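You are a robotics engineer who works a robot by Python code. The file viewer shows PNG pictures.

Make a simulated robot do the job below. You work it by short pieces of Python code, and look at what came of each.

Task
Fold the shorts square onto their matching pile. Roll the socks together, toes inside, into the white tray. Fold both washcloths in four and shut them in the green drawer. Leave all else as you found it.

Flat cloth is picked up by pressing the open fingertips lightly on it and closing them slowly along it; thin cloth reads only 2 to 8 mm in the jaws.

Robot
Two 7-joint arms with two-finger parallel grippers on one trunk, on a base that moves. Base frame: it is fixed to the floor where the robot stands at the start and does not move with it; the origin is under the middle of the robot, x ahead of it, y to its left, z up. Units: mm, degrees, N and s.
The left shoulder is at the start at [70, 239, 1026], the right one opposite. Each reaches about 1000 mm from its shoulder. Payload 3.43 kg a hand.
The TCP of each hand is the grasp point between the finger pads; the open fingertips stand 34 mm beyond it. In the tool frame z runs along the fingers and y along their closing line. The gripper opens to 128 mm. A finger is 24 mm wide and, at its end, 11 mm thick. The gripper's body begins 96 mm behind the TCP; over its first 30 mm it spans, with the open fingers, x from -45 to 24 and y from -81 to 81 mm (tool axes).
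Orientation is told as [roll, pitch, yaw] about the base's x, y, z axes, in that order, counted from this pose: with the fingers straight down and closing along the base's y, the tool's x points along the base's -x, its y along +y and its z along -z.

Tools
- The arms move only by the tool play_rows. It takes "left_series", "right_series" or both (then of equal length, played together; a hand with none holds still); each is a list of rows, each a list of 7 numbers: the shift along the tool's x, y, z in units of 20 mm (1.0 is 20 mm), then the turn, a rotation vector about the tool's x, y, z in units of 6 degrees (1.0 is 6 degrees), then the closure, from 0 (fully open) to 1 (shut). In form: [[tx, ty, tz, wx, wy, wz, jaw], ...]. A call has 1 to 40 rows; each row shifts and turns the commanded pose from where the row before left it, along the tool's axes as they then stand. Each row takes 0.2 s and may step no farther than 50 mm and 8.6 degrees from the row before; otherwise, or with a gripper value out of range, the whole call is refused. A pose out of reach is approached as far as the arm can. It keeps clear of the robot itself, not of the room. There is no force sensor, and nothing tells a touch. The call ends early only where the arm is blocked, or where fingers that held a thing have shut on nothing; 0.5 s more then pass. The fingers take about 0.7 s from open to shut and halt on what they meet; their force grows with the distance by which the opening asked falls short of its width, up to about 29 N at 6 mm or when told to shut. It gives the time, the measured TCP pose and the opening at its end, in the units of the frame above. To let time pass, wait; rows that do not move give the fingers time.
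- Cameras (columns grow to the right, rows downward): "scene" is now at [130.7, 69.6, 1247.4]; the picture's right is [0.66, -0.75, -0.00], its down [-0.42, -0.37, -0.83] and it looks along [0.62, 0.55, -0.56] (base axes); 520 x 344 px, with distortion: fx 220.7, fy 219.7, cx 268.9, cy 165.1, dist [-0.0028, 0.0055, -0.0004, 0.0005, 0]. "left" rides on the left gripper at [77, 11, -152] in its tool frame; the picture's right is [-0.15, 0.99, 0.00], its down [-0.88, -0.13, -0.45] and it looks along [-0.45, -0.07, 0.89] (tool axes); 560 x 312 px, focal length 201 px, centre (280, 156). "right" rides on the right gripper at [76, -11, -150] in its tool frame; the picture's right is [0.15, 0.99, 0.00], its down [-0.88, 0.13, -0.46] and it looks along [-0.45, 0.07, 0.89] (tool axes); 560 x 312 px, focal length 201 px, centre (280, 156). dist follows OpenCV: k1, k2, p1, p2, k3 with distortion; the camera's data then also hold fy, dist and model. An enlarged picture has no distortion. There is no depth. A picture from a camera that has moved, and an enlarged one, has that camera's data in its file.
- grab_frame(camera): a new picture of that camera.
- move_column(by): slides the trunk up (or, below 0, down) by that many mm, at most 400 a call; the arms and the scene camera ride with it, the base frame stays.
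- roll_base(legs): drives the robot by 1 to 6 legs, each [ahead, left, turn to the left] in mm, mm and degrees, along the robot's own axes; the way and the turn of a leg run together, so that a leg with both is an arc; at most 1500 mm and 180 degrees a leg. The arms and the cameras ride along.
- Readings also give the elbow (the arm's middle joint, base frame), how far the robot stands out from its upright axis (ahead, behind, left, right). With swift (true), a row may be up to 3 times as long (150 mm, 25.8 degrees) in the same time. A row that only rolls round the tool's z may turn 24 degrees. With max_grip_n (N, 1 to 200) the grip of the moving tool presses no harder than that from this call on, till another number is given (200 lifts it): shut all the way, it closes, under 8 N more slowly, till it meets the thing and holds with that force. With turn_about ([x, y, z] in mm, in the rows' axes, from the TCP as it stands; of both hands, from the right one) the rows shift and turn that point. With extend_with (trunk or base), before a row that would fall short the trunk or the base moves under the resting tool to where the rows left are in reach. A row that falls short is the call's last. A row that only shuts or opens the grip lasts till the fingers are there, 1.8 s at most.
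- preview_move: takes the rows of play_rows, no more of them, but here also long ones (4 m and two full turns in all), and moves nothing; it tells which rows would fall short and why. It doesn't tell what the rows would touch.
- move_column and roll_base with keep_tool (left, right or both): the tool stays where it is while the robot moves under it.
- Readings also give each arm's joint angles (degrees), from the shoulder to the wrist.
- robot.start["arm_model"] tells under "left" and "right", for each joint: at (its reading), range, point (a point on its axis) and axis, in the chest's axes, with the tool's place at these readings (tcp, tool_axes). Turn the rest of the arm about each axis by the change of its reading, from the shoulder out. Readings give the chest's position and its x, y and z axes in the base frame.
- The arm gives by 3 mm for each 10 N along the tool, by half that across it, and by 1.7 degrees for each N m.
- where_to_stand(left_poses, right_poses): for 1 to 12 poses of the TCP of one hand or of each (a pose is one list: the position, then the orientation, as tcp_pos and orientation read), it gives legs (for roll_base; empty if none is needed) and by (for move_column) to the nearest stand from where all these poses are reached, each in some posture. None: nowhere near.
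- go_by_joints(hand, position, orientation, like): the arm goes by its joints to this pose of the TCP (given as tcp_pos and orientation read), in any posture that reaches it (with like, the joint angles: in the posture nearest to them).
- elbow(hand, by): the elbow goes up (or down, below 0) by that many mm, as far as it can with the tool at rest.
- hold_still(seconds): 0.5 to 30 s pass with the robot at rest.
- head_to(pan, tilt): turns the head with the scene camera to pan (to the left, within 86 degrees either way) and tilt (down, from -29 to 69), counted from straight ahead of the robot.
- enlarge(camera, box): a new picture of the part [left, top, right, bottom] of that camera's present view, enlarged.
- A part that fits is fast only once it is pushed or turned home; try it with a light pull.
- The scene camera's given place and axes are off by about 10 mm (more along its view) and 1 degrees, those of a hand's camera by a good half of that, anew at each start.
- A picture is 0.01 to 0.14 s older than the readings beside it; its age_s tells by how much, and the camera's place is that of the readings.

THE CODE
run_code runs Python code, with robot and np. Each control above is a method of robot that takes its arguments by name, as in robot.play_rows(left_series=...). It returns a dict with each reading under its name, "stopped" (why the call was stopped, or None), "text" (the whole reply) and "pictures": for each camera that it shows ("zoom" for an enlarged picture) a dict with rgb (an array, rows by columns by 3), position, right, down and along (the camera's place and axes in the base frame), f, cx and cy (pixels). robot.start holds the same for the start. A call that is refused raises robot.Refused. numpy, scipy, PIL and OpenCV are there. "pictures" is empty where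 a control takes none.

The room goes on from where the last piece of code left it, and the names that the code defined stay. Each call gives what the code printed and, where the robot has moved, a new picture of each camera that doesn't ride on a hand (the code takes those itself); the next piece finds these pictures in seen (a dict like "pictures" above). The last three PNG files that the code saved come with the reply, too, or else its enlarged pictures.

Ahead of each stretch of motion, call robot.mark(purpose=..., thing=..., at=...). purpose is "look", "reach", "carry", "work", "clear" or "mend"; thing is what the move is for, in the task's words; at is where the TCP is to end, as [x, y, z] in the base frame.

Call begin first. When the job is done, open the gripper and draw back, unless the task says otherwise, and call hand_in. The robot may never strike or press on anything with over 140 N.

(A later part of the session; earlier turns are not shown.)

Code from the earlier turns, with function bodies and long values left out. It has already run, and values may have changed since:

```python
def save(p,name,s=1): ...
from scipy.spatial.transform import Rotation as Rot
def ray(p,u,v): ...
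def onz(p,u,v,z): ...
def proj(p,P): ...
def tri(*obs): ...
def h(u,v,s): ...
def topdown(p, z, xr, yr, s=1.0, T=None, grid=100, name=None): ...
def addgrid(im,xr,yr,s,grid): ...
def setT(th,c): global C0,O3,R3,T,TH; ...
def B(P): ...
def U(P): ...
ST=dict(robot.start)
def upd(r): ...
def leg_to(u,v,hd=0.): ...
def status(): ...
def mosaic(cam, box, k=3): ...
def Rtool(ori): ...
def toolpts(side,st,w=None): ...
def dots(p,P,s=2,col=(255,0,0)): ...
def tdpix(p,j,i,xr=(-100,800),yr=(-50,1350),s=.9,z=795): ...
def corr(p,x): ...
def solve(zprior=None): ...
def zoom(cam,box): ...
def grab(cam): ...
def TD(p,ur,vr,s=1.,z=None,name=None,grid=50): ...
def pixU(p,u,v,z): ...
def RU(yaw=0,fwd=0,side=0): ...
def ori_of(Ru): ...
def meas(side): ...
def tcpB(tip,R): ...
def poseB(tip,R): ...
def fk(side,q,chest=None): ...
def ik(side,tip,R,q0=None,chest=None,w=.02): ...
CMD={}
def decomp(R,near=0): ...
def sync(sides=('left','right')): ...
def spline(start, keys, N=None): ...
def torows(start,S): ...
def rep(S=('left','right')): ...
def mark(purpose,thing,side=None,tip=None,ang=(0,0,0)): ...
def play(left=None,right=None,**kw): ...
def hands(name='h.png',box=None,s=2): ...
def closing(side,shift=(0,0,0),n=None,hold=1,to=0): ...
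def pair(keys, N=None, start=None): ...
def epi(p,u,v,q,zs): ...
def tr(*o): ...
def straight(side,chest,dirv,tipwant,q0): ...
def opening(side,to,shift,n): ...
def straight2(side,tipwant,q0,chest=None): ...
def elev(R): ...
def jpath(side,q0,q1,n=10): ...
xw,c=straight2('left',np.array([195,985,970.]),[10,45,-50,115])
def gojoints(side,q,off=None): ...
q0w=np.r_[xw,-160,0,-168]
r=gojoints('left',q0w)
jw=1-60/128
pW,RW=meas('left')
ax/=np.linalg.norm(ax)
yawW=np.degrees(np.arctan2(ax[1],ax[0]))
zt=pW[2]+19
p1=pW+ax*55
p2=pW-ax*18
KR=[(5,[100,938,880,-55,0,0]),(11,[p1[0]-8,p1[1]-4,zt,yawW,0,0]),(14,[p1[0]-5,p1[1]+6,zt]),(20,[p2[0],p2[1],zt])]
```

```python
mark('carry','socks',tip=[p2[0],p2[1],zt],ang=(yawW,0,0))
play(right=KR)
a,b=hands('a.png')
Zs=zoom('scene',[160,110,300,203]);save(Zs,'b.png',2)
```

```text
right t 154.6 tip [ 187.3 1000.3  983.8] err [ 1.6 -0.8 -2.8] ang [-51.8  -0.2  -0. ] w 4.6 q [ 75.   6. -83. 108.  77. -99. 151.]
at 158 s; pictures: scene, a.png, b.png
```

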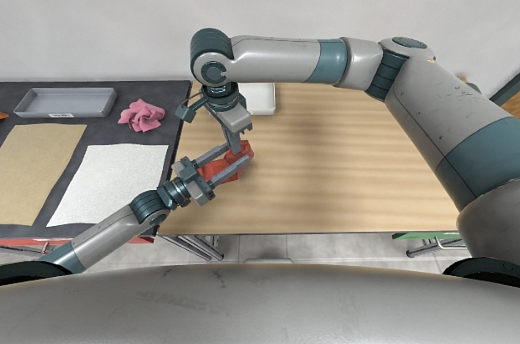

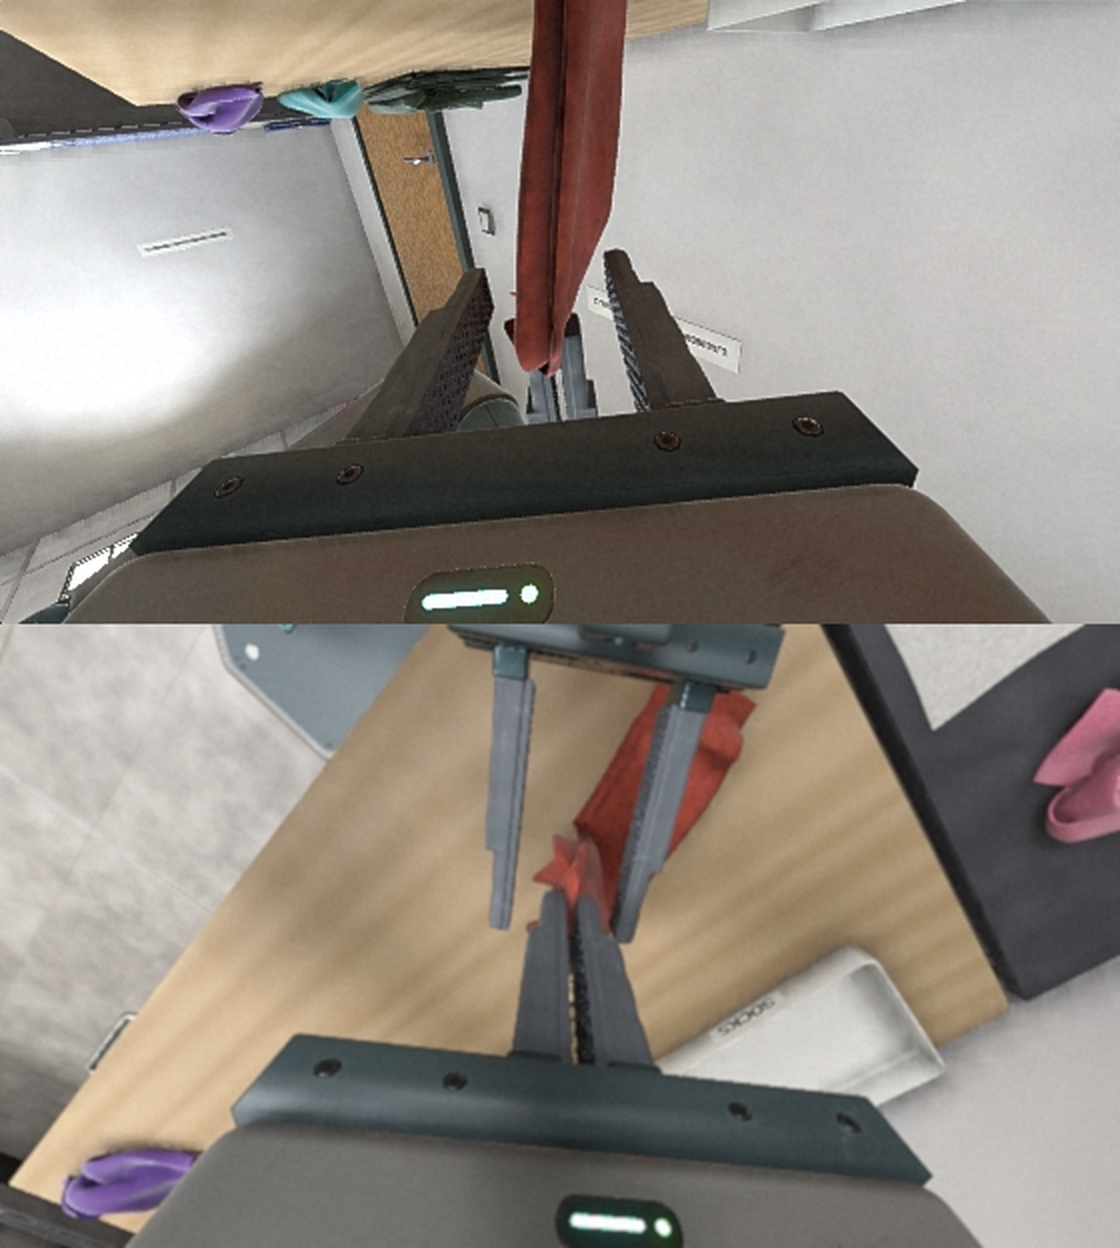

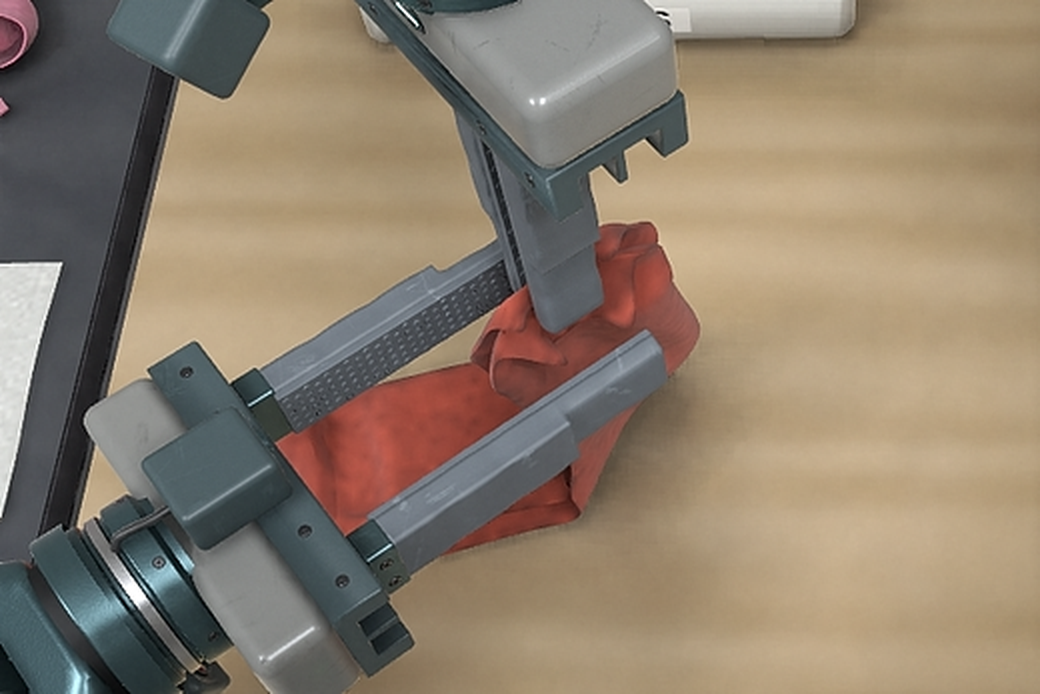

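```python
play(right=[(2,CMD['right'][:3]+[0,0,2])],quiet=True)
r=upd(robot.play_rows(left_series=[[0,0,0,0,0,0,1]]));print(ST['left_gripper_width'],ST['left_joint angles'])
if ST['left_gripper_width']>2:
    mark('clear','socks',tip=np.r_[pW[:2]+ax[:2]*70,1060],ang=(yawW,0,0))
    play(right=[(2,[None,None,990,None,None,None,26]),(9,np.r_[pW[:2]+ax[:2]*75,1065,yawW,0,0,100])])
a,b=hands('a.png')
Zs=zoom('scene',[160,110,300,203]);save(Zs,'b.png',2)
```

```text
5.4 [-3.9, 45.2, -39.5, 125.3, -154.6, -0.2, -173.7]
right t 168.0 tip [ 245.1  927.7 1062.5] err [ 1.4 -0.8 -2.5] ang [-51.7  -0.4  -0. ] w 100.6 q [  84.   15.  -80.  107.   88. -100.  142.]
at 168 s; pictures: scene, a.png, b.png
```

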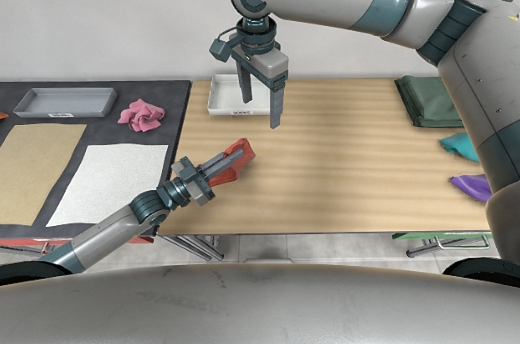

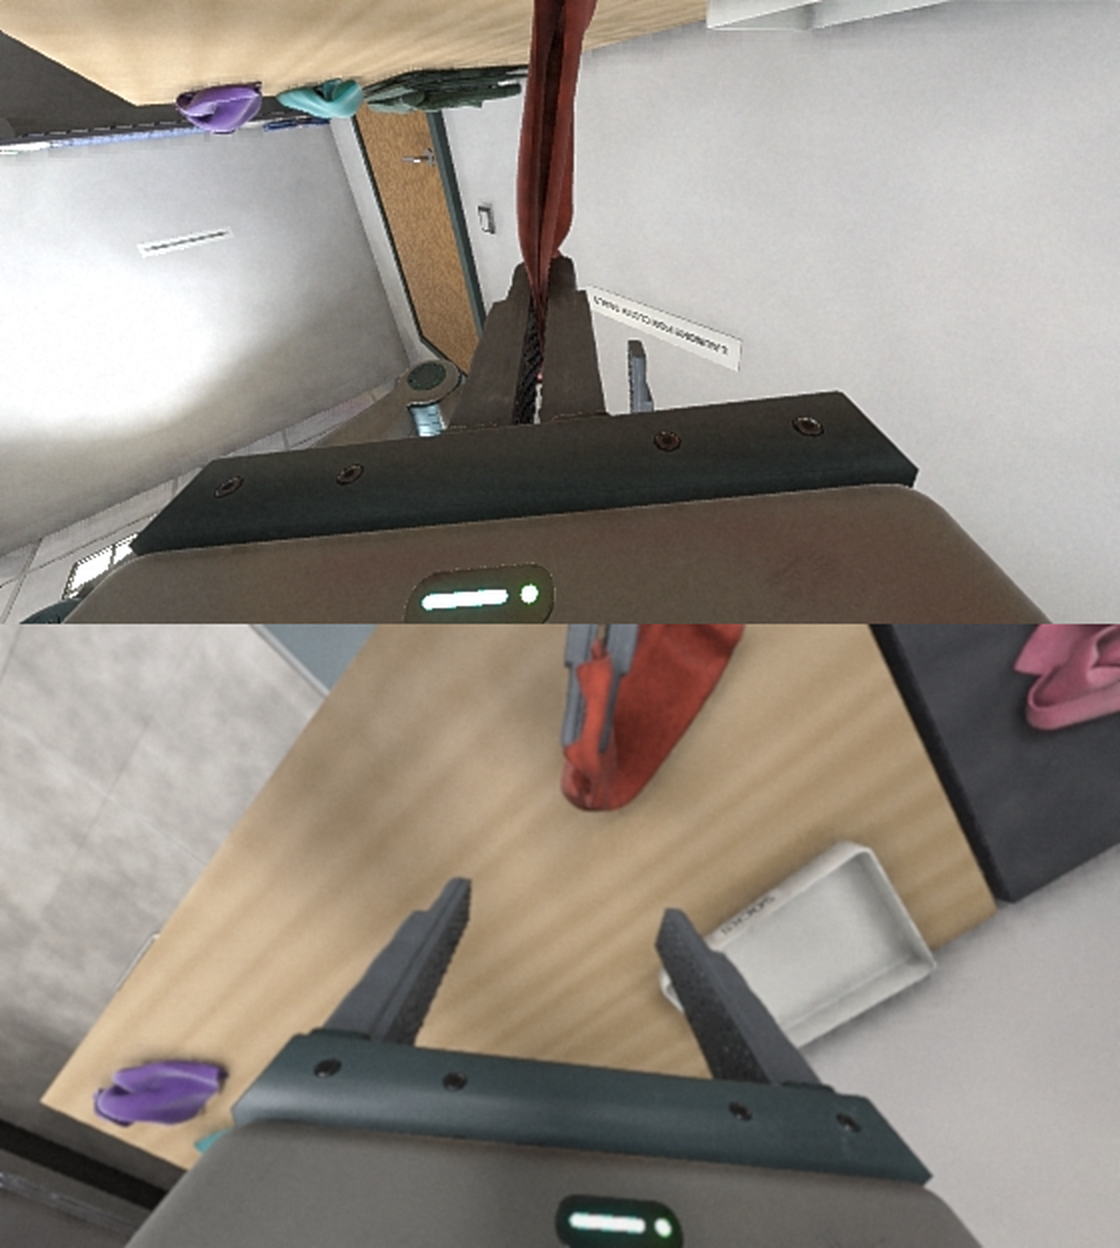

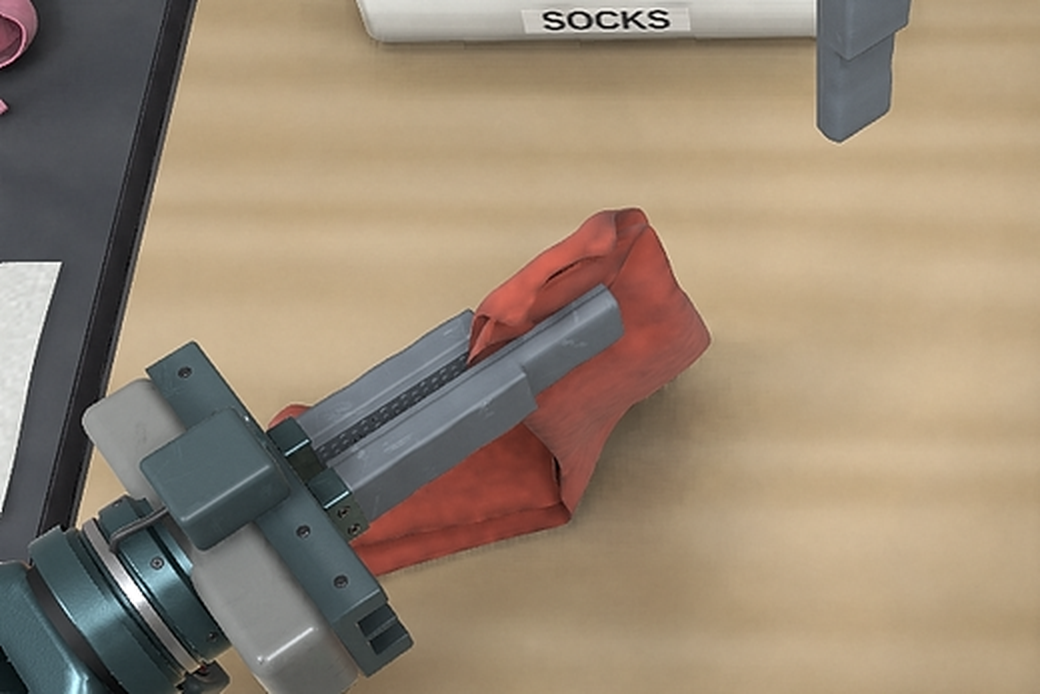

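```python
SPUN=0
def spin(deg,jaw=1.,step=18):
    global SPUN
    n=int(np.ceil(abs(deg)/step))+1
    wts=np.r_[.5,np.ones(n-2),.5];wts=wts/wts.sum()*deg
    js=np.broadcast_to(jaw,n) if np.isscalar(jaw) else np.linspace(jaw[0],jaw[1],n)
    r=upd(robot.play_rows(left_series=[[0,0,0,0,0,-w/6,float(j)] for w,j in zip(wts,js)]));SPUN+=deg
    p,R=meas('left');print('t',ST['clock'],'spun',SPUN,'q',ST['left_joint angles'],'tip',p,'elev',elev(R).round(),'w',ST['left_gripper_width'])
    return r
robot.mark(purpose='work',thing='socks',at=ST['left_tcp_pos'])
spin(270)
a,b=hands('a.png')
Zs=zoom('scene',[170,115,280,188]);save(Zs,'b.png',2)
```

```text
t 171.8 spun 270 q [-4.2, 45.0, -39.1, 125.3, -19.7, 0.4, -38.6] tip [197.5 986.2 967.5] elev 92.0 w 4.9
at 172 s; pictures: scene, a.png, b.png
```

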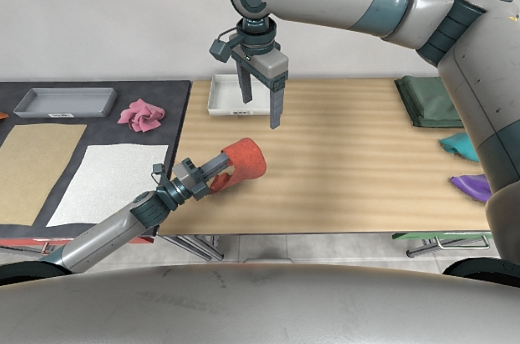

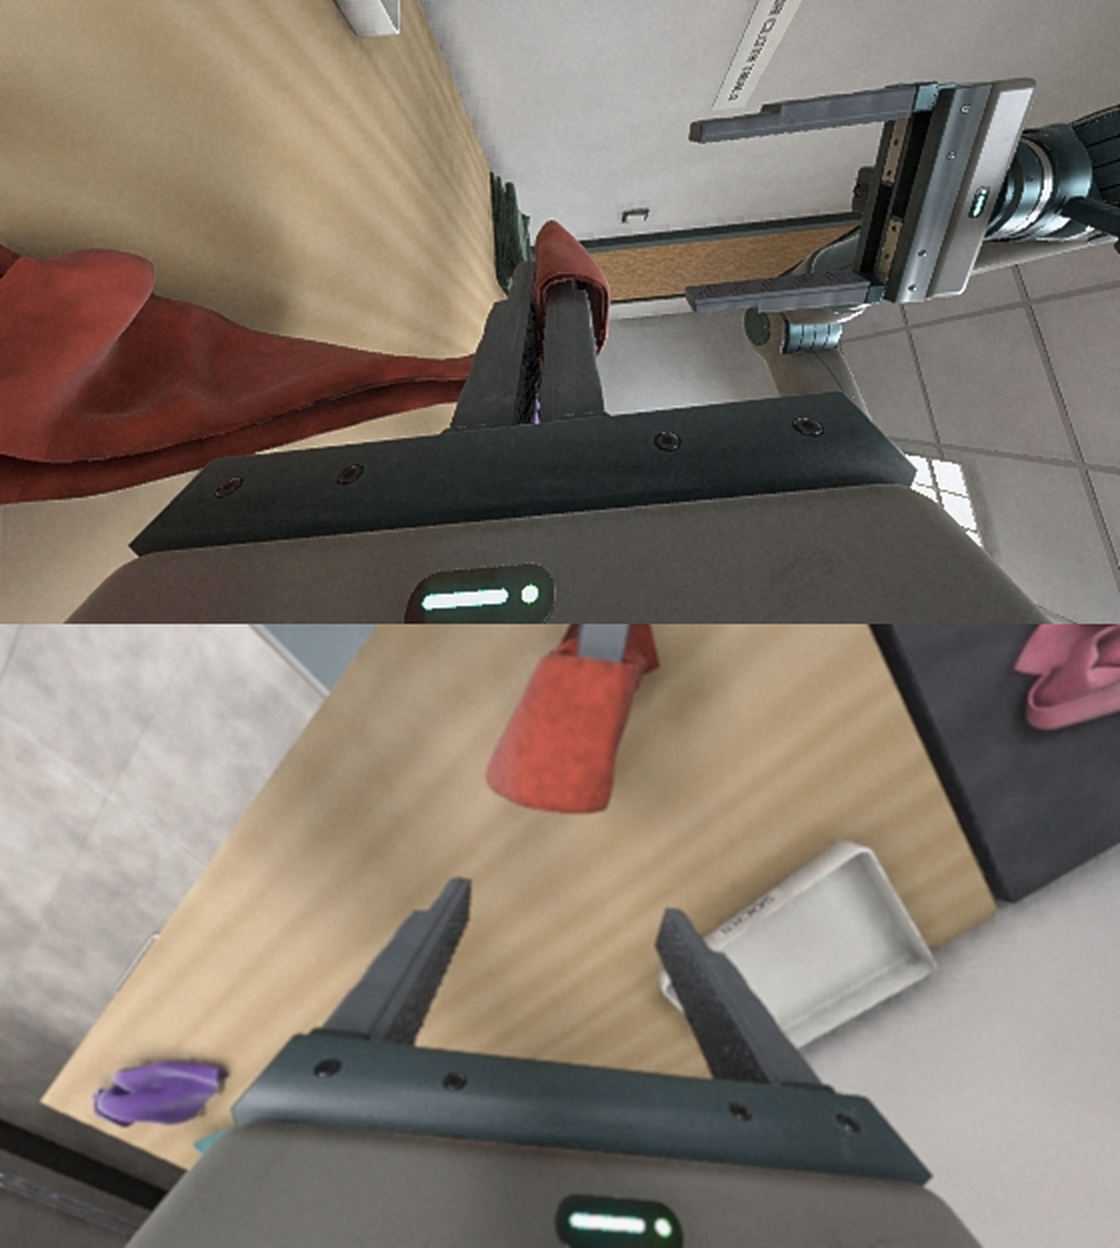

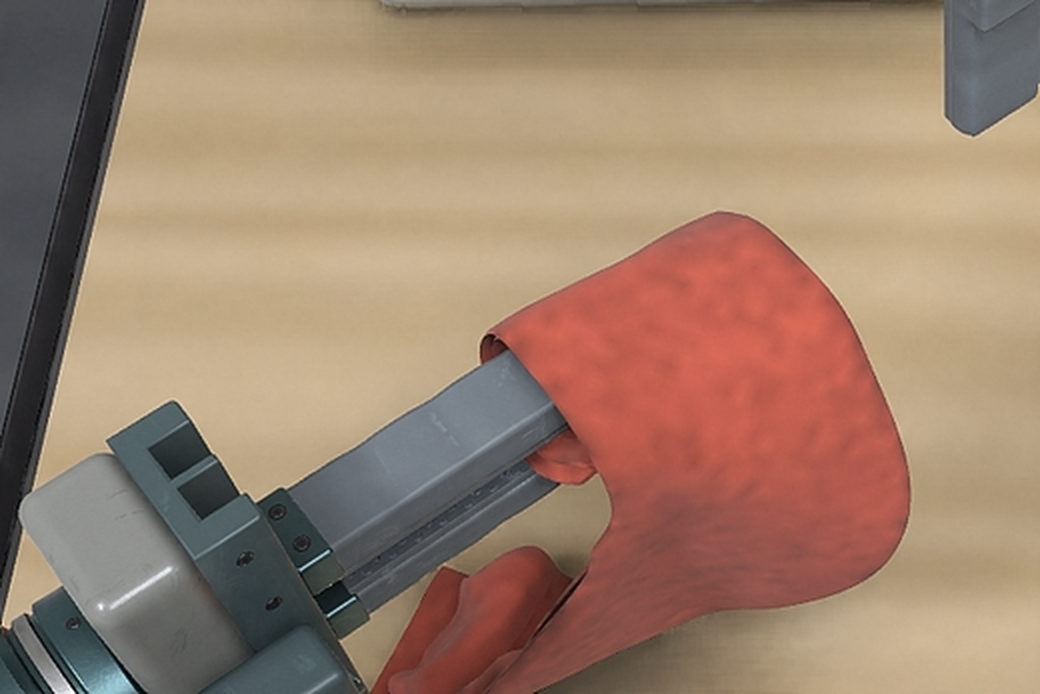

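```python
spin(130)
a,b=hands('a.png')
Zs=zoom('scene',[170,115,280,188]);save(Zs,'b.png',2)
```

```text
t 174.3 spun 400 q [-4.1, 45.1, -39.3, 125.4, 44.6, 0.2, 27.2] tip [197.3 986.3 967. ] elev -138.0 w 4.8
at 177 s; pictures: scene, a.png, b.png
```

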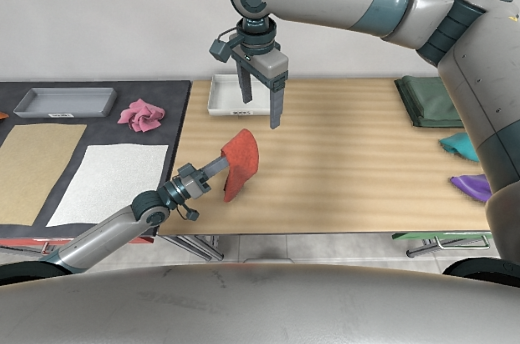

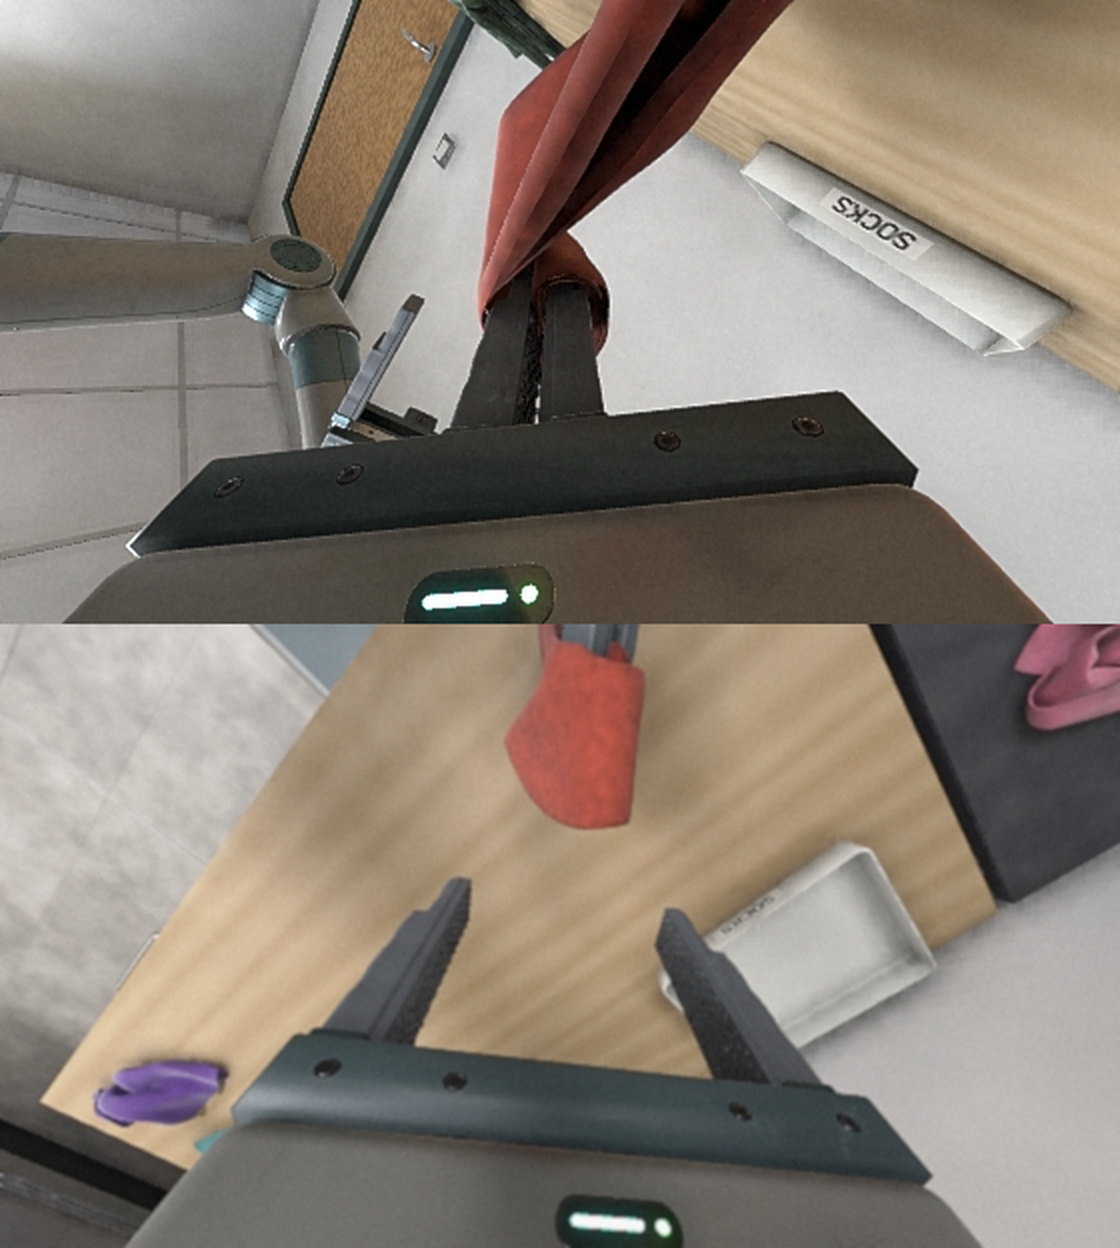

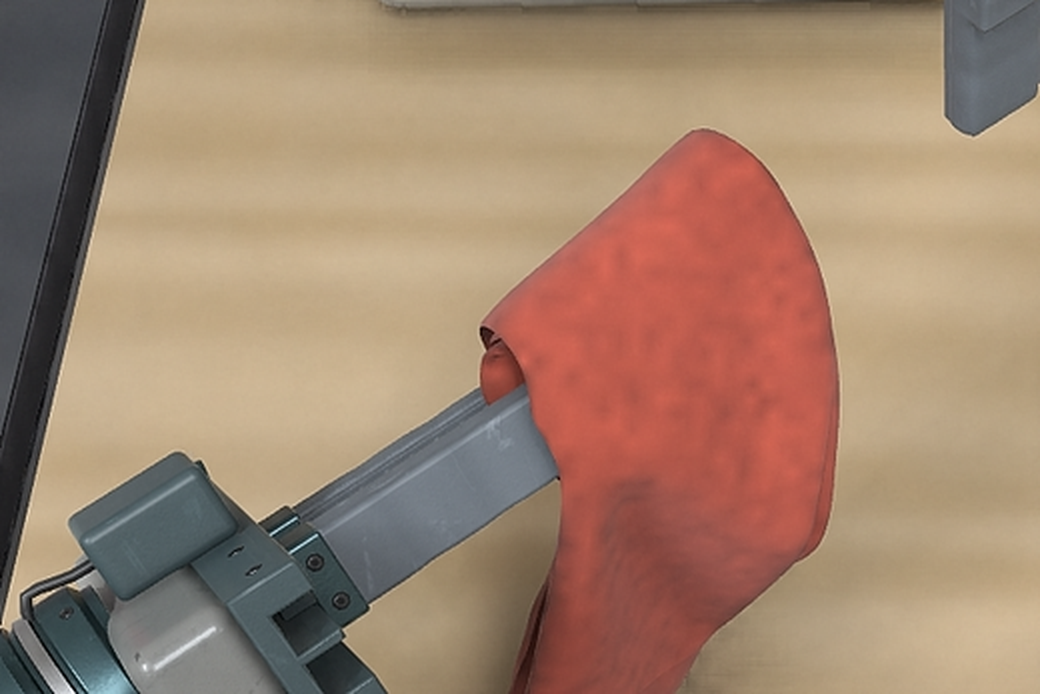

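```python
spin(130)
a,b=hands('a.png')
Zs=zoom('scene',[170,115,290,195]);save(Zs,'b.png',2)
```

```text
t 179.9 spun 530 q [2.2, 49.5, -48.7, 125.2, 89.2, 7.3, 114.8] tip [197.9 986.3 967.3] elev -8.0 w 4.4
at 183 s; pictures: scene, a.png, b.png
```

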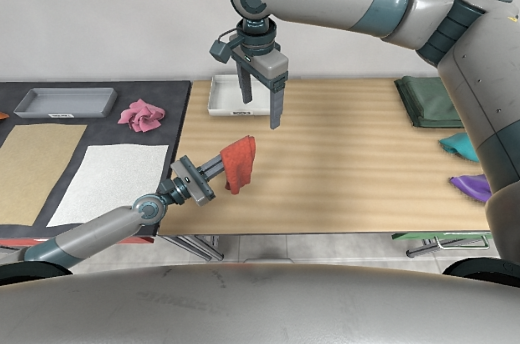

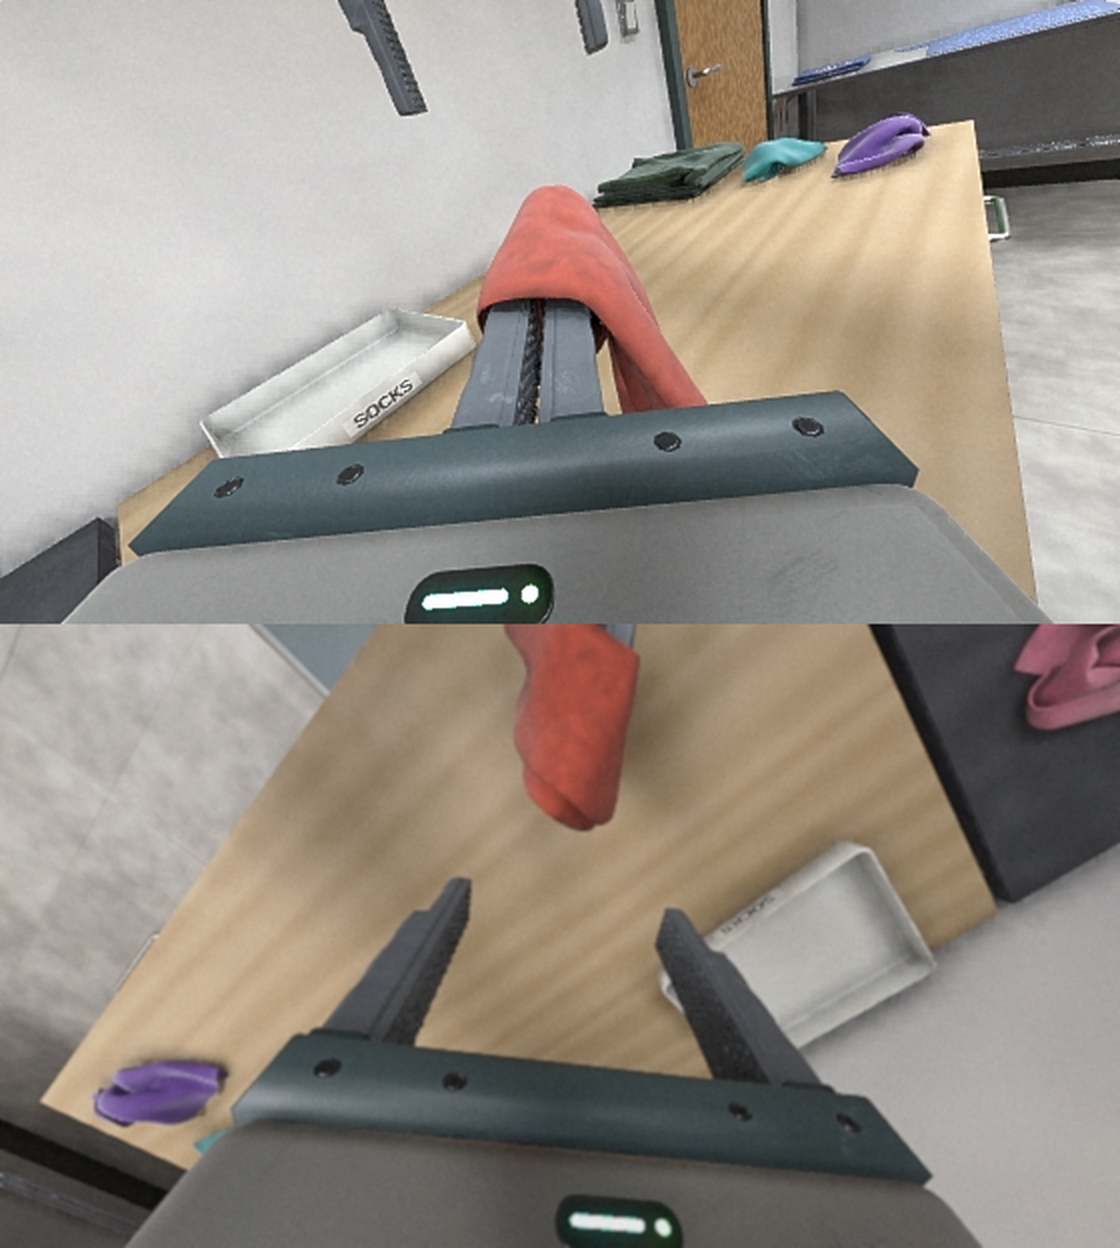

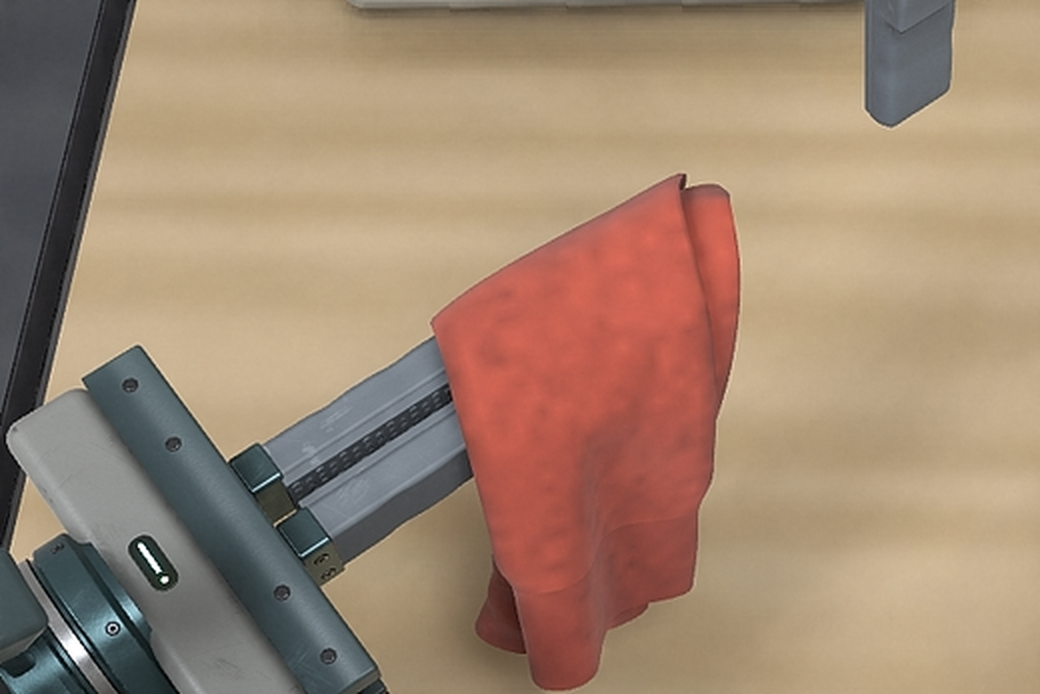

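```python
print(robot.preview_move(left_series=[[0,0,0,0,0,-2,1]]*12)['text'])
p,R=meas('left')
print(fk('left',np.r_[xw,160,0,168])[0],elev(fk('left',np.r_[xw,160,0,168])[1]))
```

```text
left hand would fall short: row 12 (row 12: joint 5, 7 at its end (1 is at the shoulder); short by 1.0 mm and 9.0 degrees; another posture of the arm reaches the last pose; with extend_with the robot looks for a place from which the rows are in reach)
[195.3 984.7 971. ] 117.75723085213644
at 187 s; pictures: scene
```

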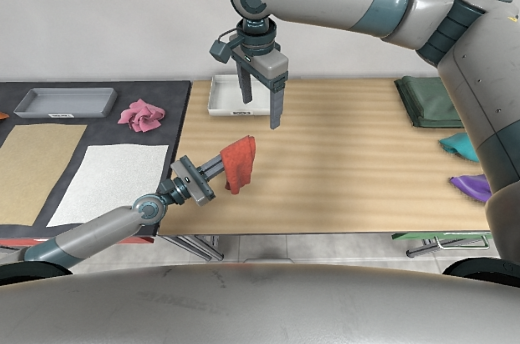

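```python
spin(130,step=12)
a,b=hands('a.png')
Zs=zoom('scene',[170,115,290,195]);save(Zs,'b.png',2)
```

```text
t 192.1 spun 660 q [-4.3, 44.9, -39.0, 125.2, 158.1, -0.4, 173.5] tip [197.3 986.  967.1] elev 122.0 w 4.4
at 193 s; pictures: scene, a.png, b.png
```

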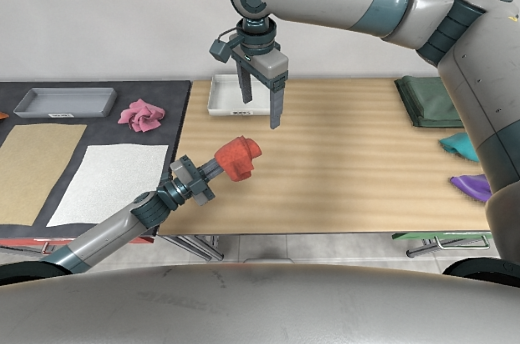

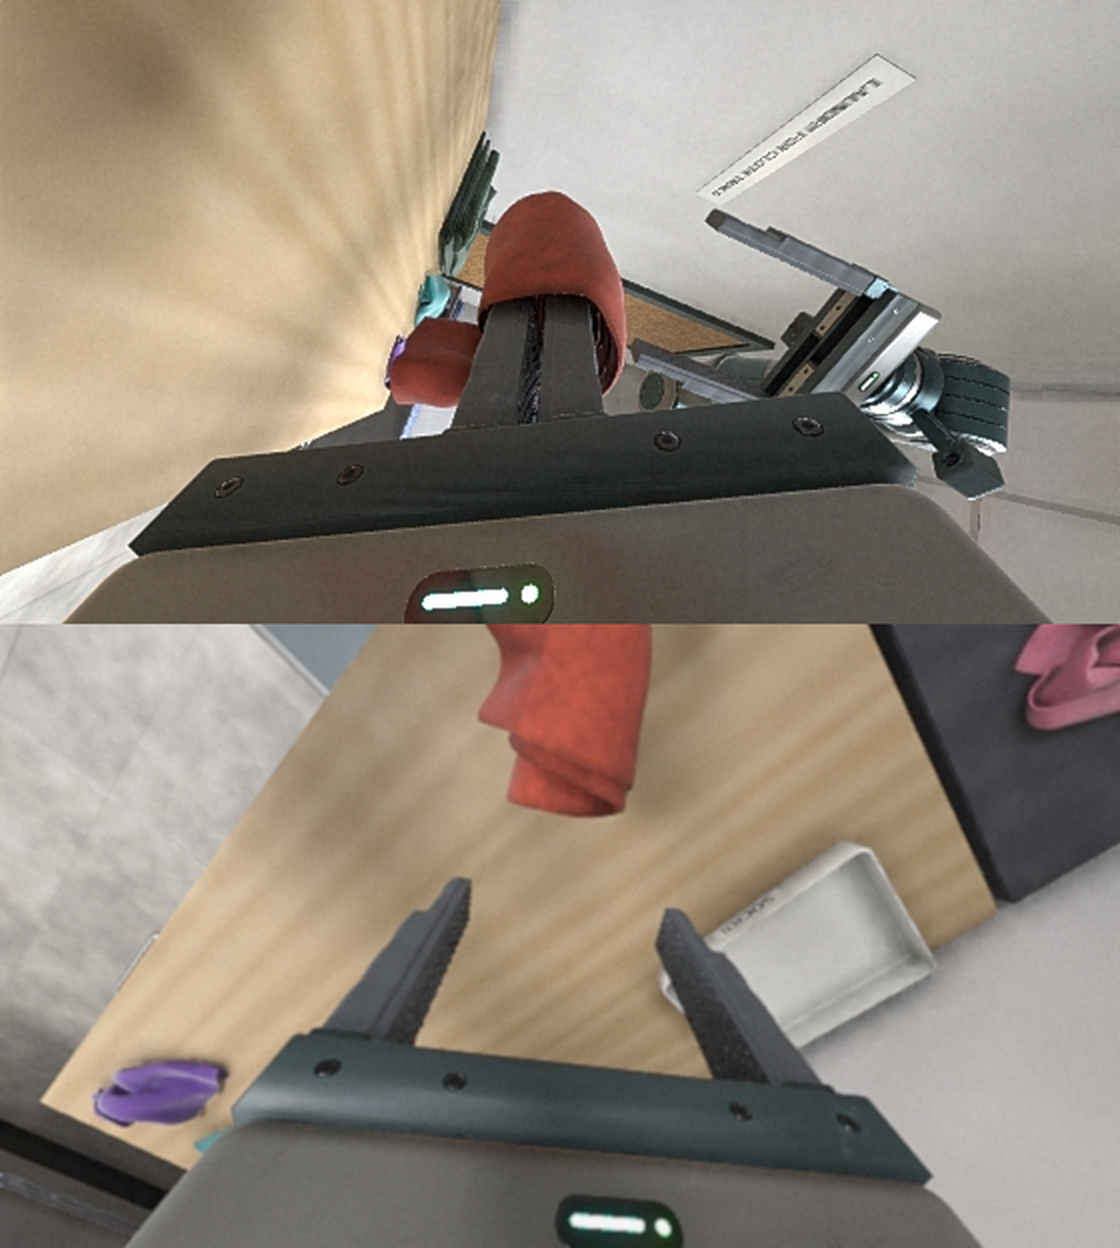

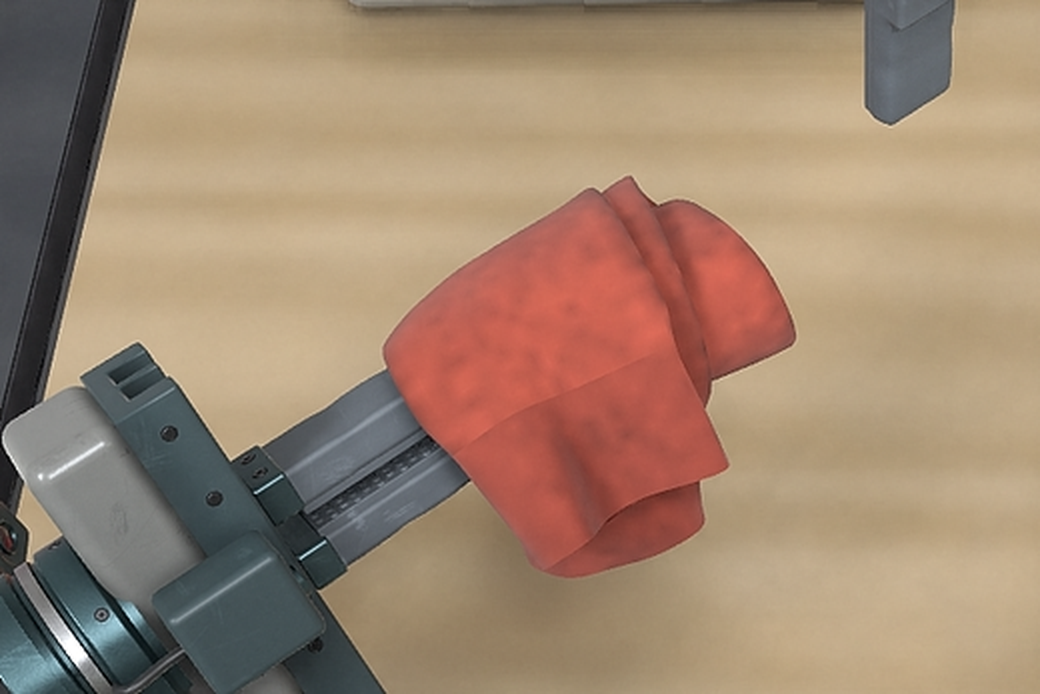

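```python
pW,RW=meas('left');ax=RW[:,2].copy();ax[2]=0;ax/=np.linalg.norm(ax);dW=np.cross([0,0,1],ax)
pb=B(pW);ab=R3@ax;db=R3@dW
TW=np.array([[ab[0],db[0],pb[0]],[ab[1],db[1],pb[1]]])
Zr=zoom('right',[200,0,380,110])
ia=topdown(Zs,975,(-130,80),(-90,70),4,T=TW,grid=20);ib=topdown(Zr,975,(-130,80),(-90,70),4,T=TW,grid=20)
save(np.hstack([ia,ib]),'a.png')
def inW(X): d=X-pW;return np.array([d@ax,d@dW,d[2]])
print('outer cuff corner',inW(tr((Zs,729,467,2),(b,478,717-624,2))[0]),tr((Zs,729,467,2),(b,478,717-624,2))[1])
print('flare',inW(tr((Zs,795,340,2),(b,508,800-624,2))[0]))
print('inner cuff',inW(tr((Zs,700,530,2),(a,415,322,2))[0]),tr((Zs,700,530,2),(a,415,322,2))[1])
Zl=zoom('left',[170,80,350,220]);save(Zl,'b.png',2)
```

```text
outer cuff corner [ -9.5 -70.4  -3.8] [0.9, 0.9]
flare [ 37.8 -46.3  -5.6]
inner cuff [-11.2 -51.9 -59.1] [6.3, 6.3]
at 193 s; pictures: a.png, b.png
```

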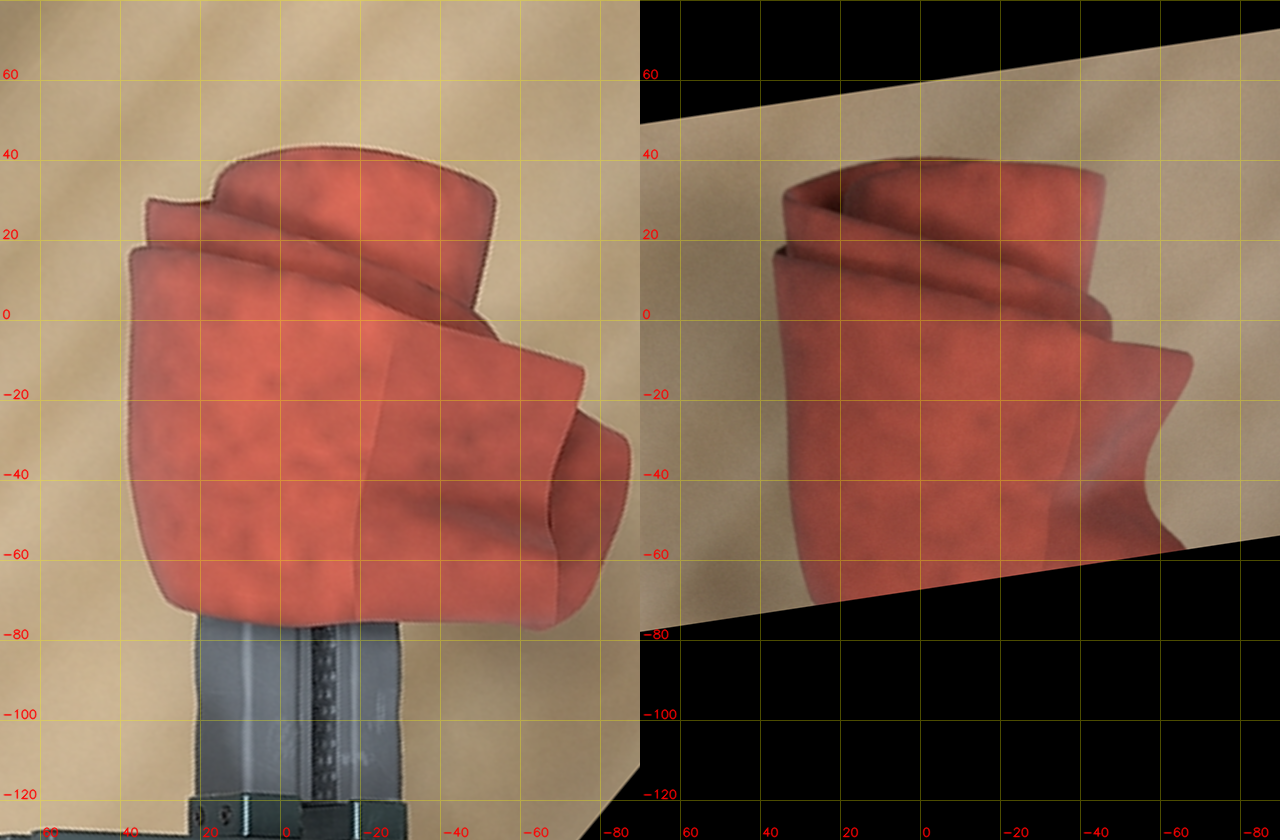

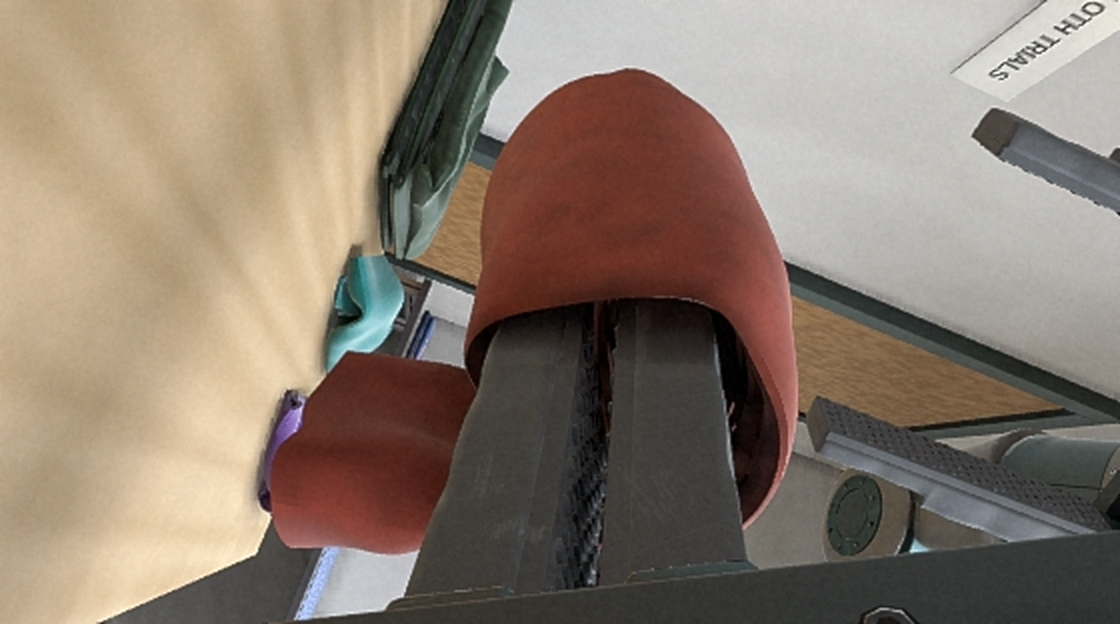

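```python
sync(['right'])
yawW=np.degrees(np.arctan2(ax[1],ax[0]))
def tiltR(axv,deg):  # fingers lean toward +d (left of the axis) for deg>0
    yw=np.degrees(np.arctan2(axv[1],axv[0]))
    R=Rot.from_rotvec(np.radians(deg)*axv).as_matrix()@RU(yw);return R,decomp(R,yw)
Rg_,ang=tiltR(ax,-35);print(Rg_[:,2],dW,ang)
cen=pW+18*ax-6*dW+[0,0,1]
tipg=cen+32*Rg_[:,2]
mark('reach','socks',tip=tipg,ang=ang)
KR=[(7,np.r_[tipg-75*Rg_[:,2]+14*ax,ang,112]),(13,np.r_[tipg,ang,112])]
play(right=KR,preview=True)
play(right=KR)
b1=grab('right');Zs=zoom('scene',[170,115,290,195]);save(Zs,'b.png',2);save(b1,'a.png',2)
```

```text
[-0.4 -0.4 -0.8] [ 0.8  0.6 -0. ] [np.float64(-45.6644828822013), np.float64(-26.60309220881368), np.float64(-23.63126063796202)]
{'right': (np.float64(17.1), np.float64(7.4))} every row is in reach
right t 196.2 tip [190.1 956.7 942. ] err [ 0.6 -0.   0.1] ang [-45.5 -26.4 -23.6] w 111.5 q [  85.   -5. -107.   74.  112.  -99.  129.]
at 198 s; pictures: scene, b.png, a.png
```

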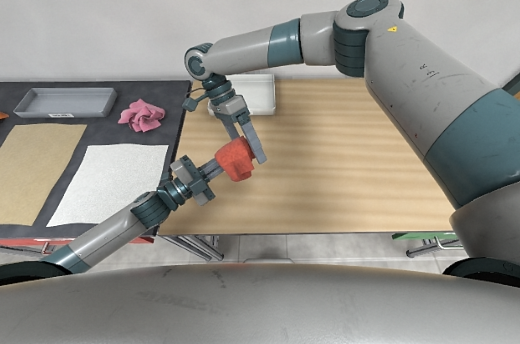

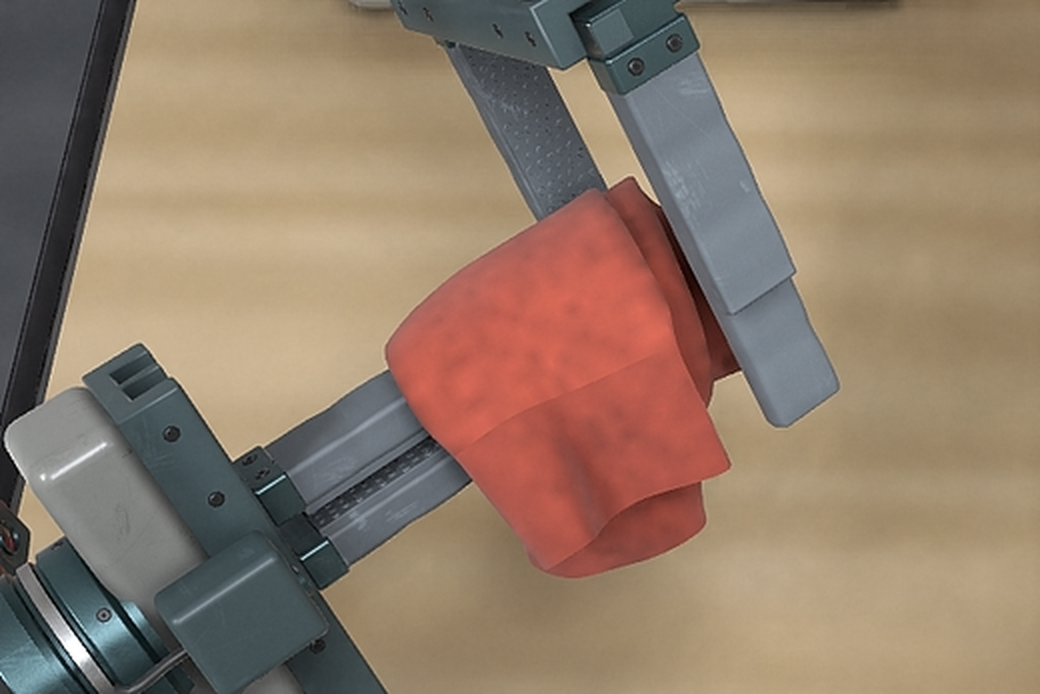

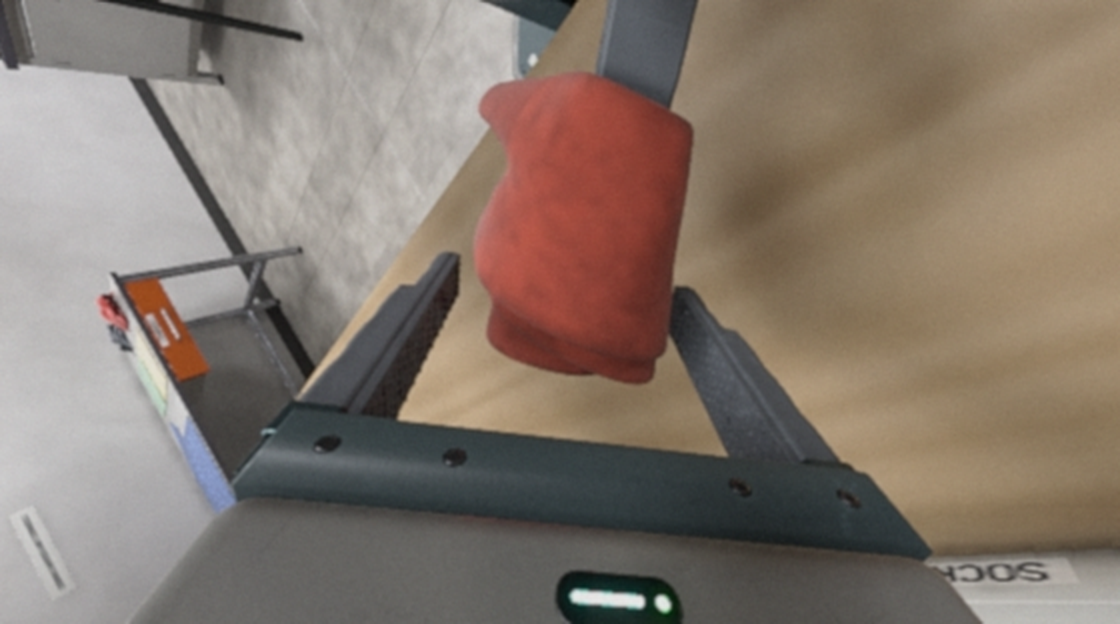

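```python
play(right=closing('right',4*dW-3*ax,n=8,hold=1),max_grip_n=10)
b1=zoom('right',[180,20,400,220]);Zs=zoom('scene',[170,115,290,195]);save(Zs,'b.png',2);save(b1,'a.png',2)
Zl=zoom('left',[170,60,390,220]);save(Zl,'c.png',2)
```

```text
right t 207.6 tip [191.6 960.6 941.6] err [ 0.8 -1.  -0.2] ang [-45.6 -26.4 -23.8] w 37.1 q [  85.   -5. -108.   73.  112.  -99.  128.]
at 209 s; pictures: scene, b.png, a.png, c.png
```

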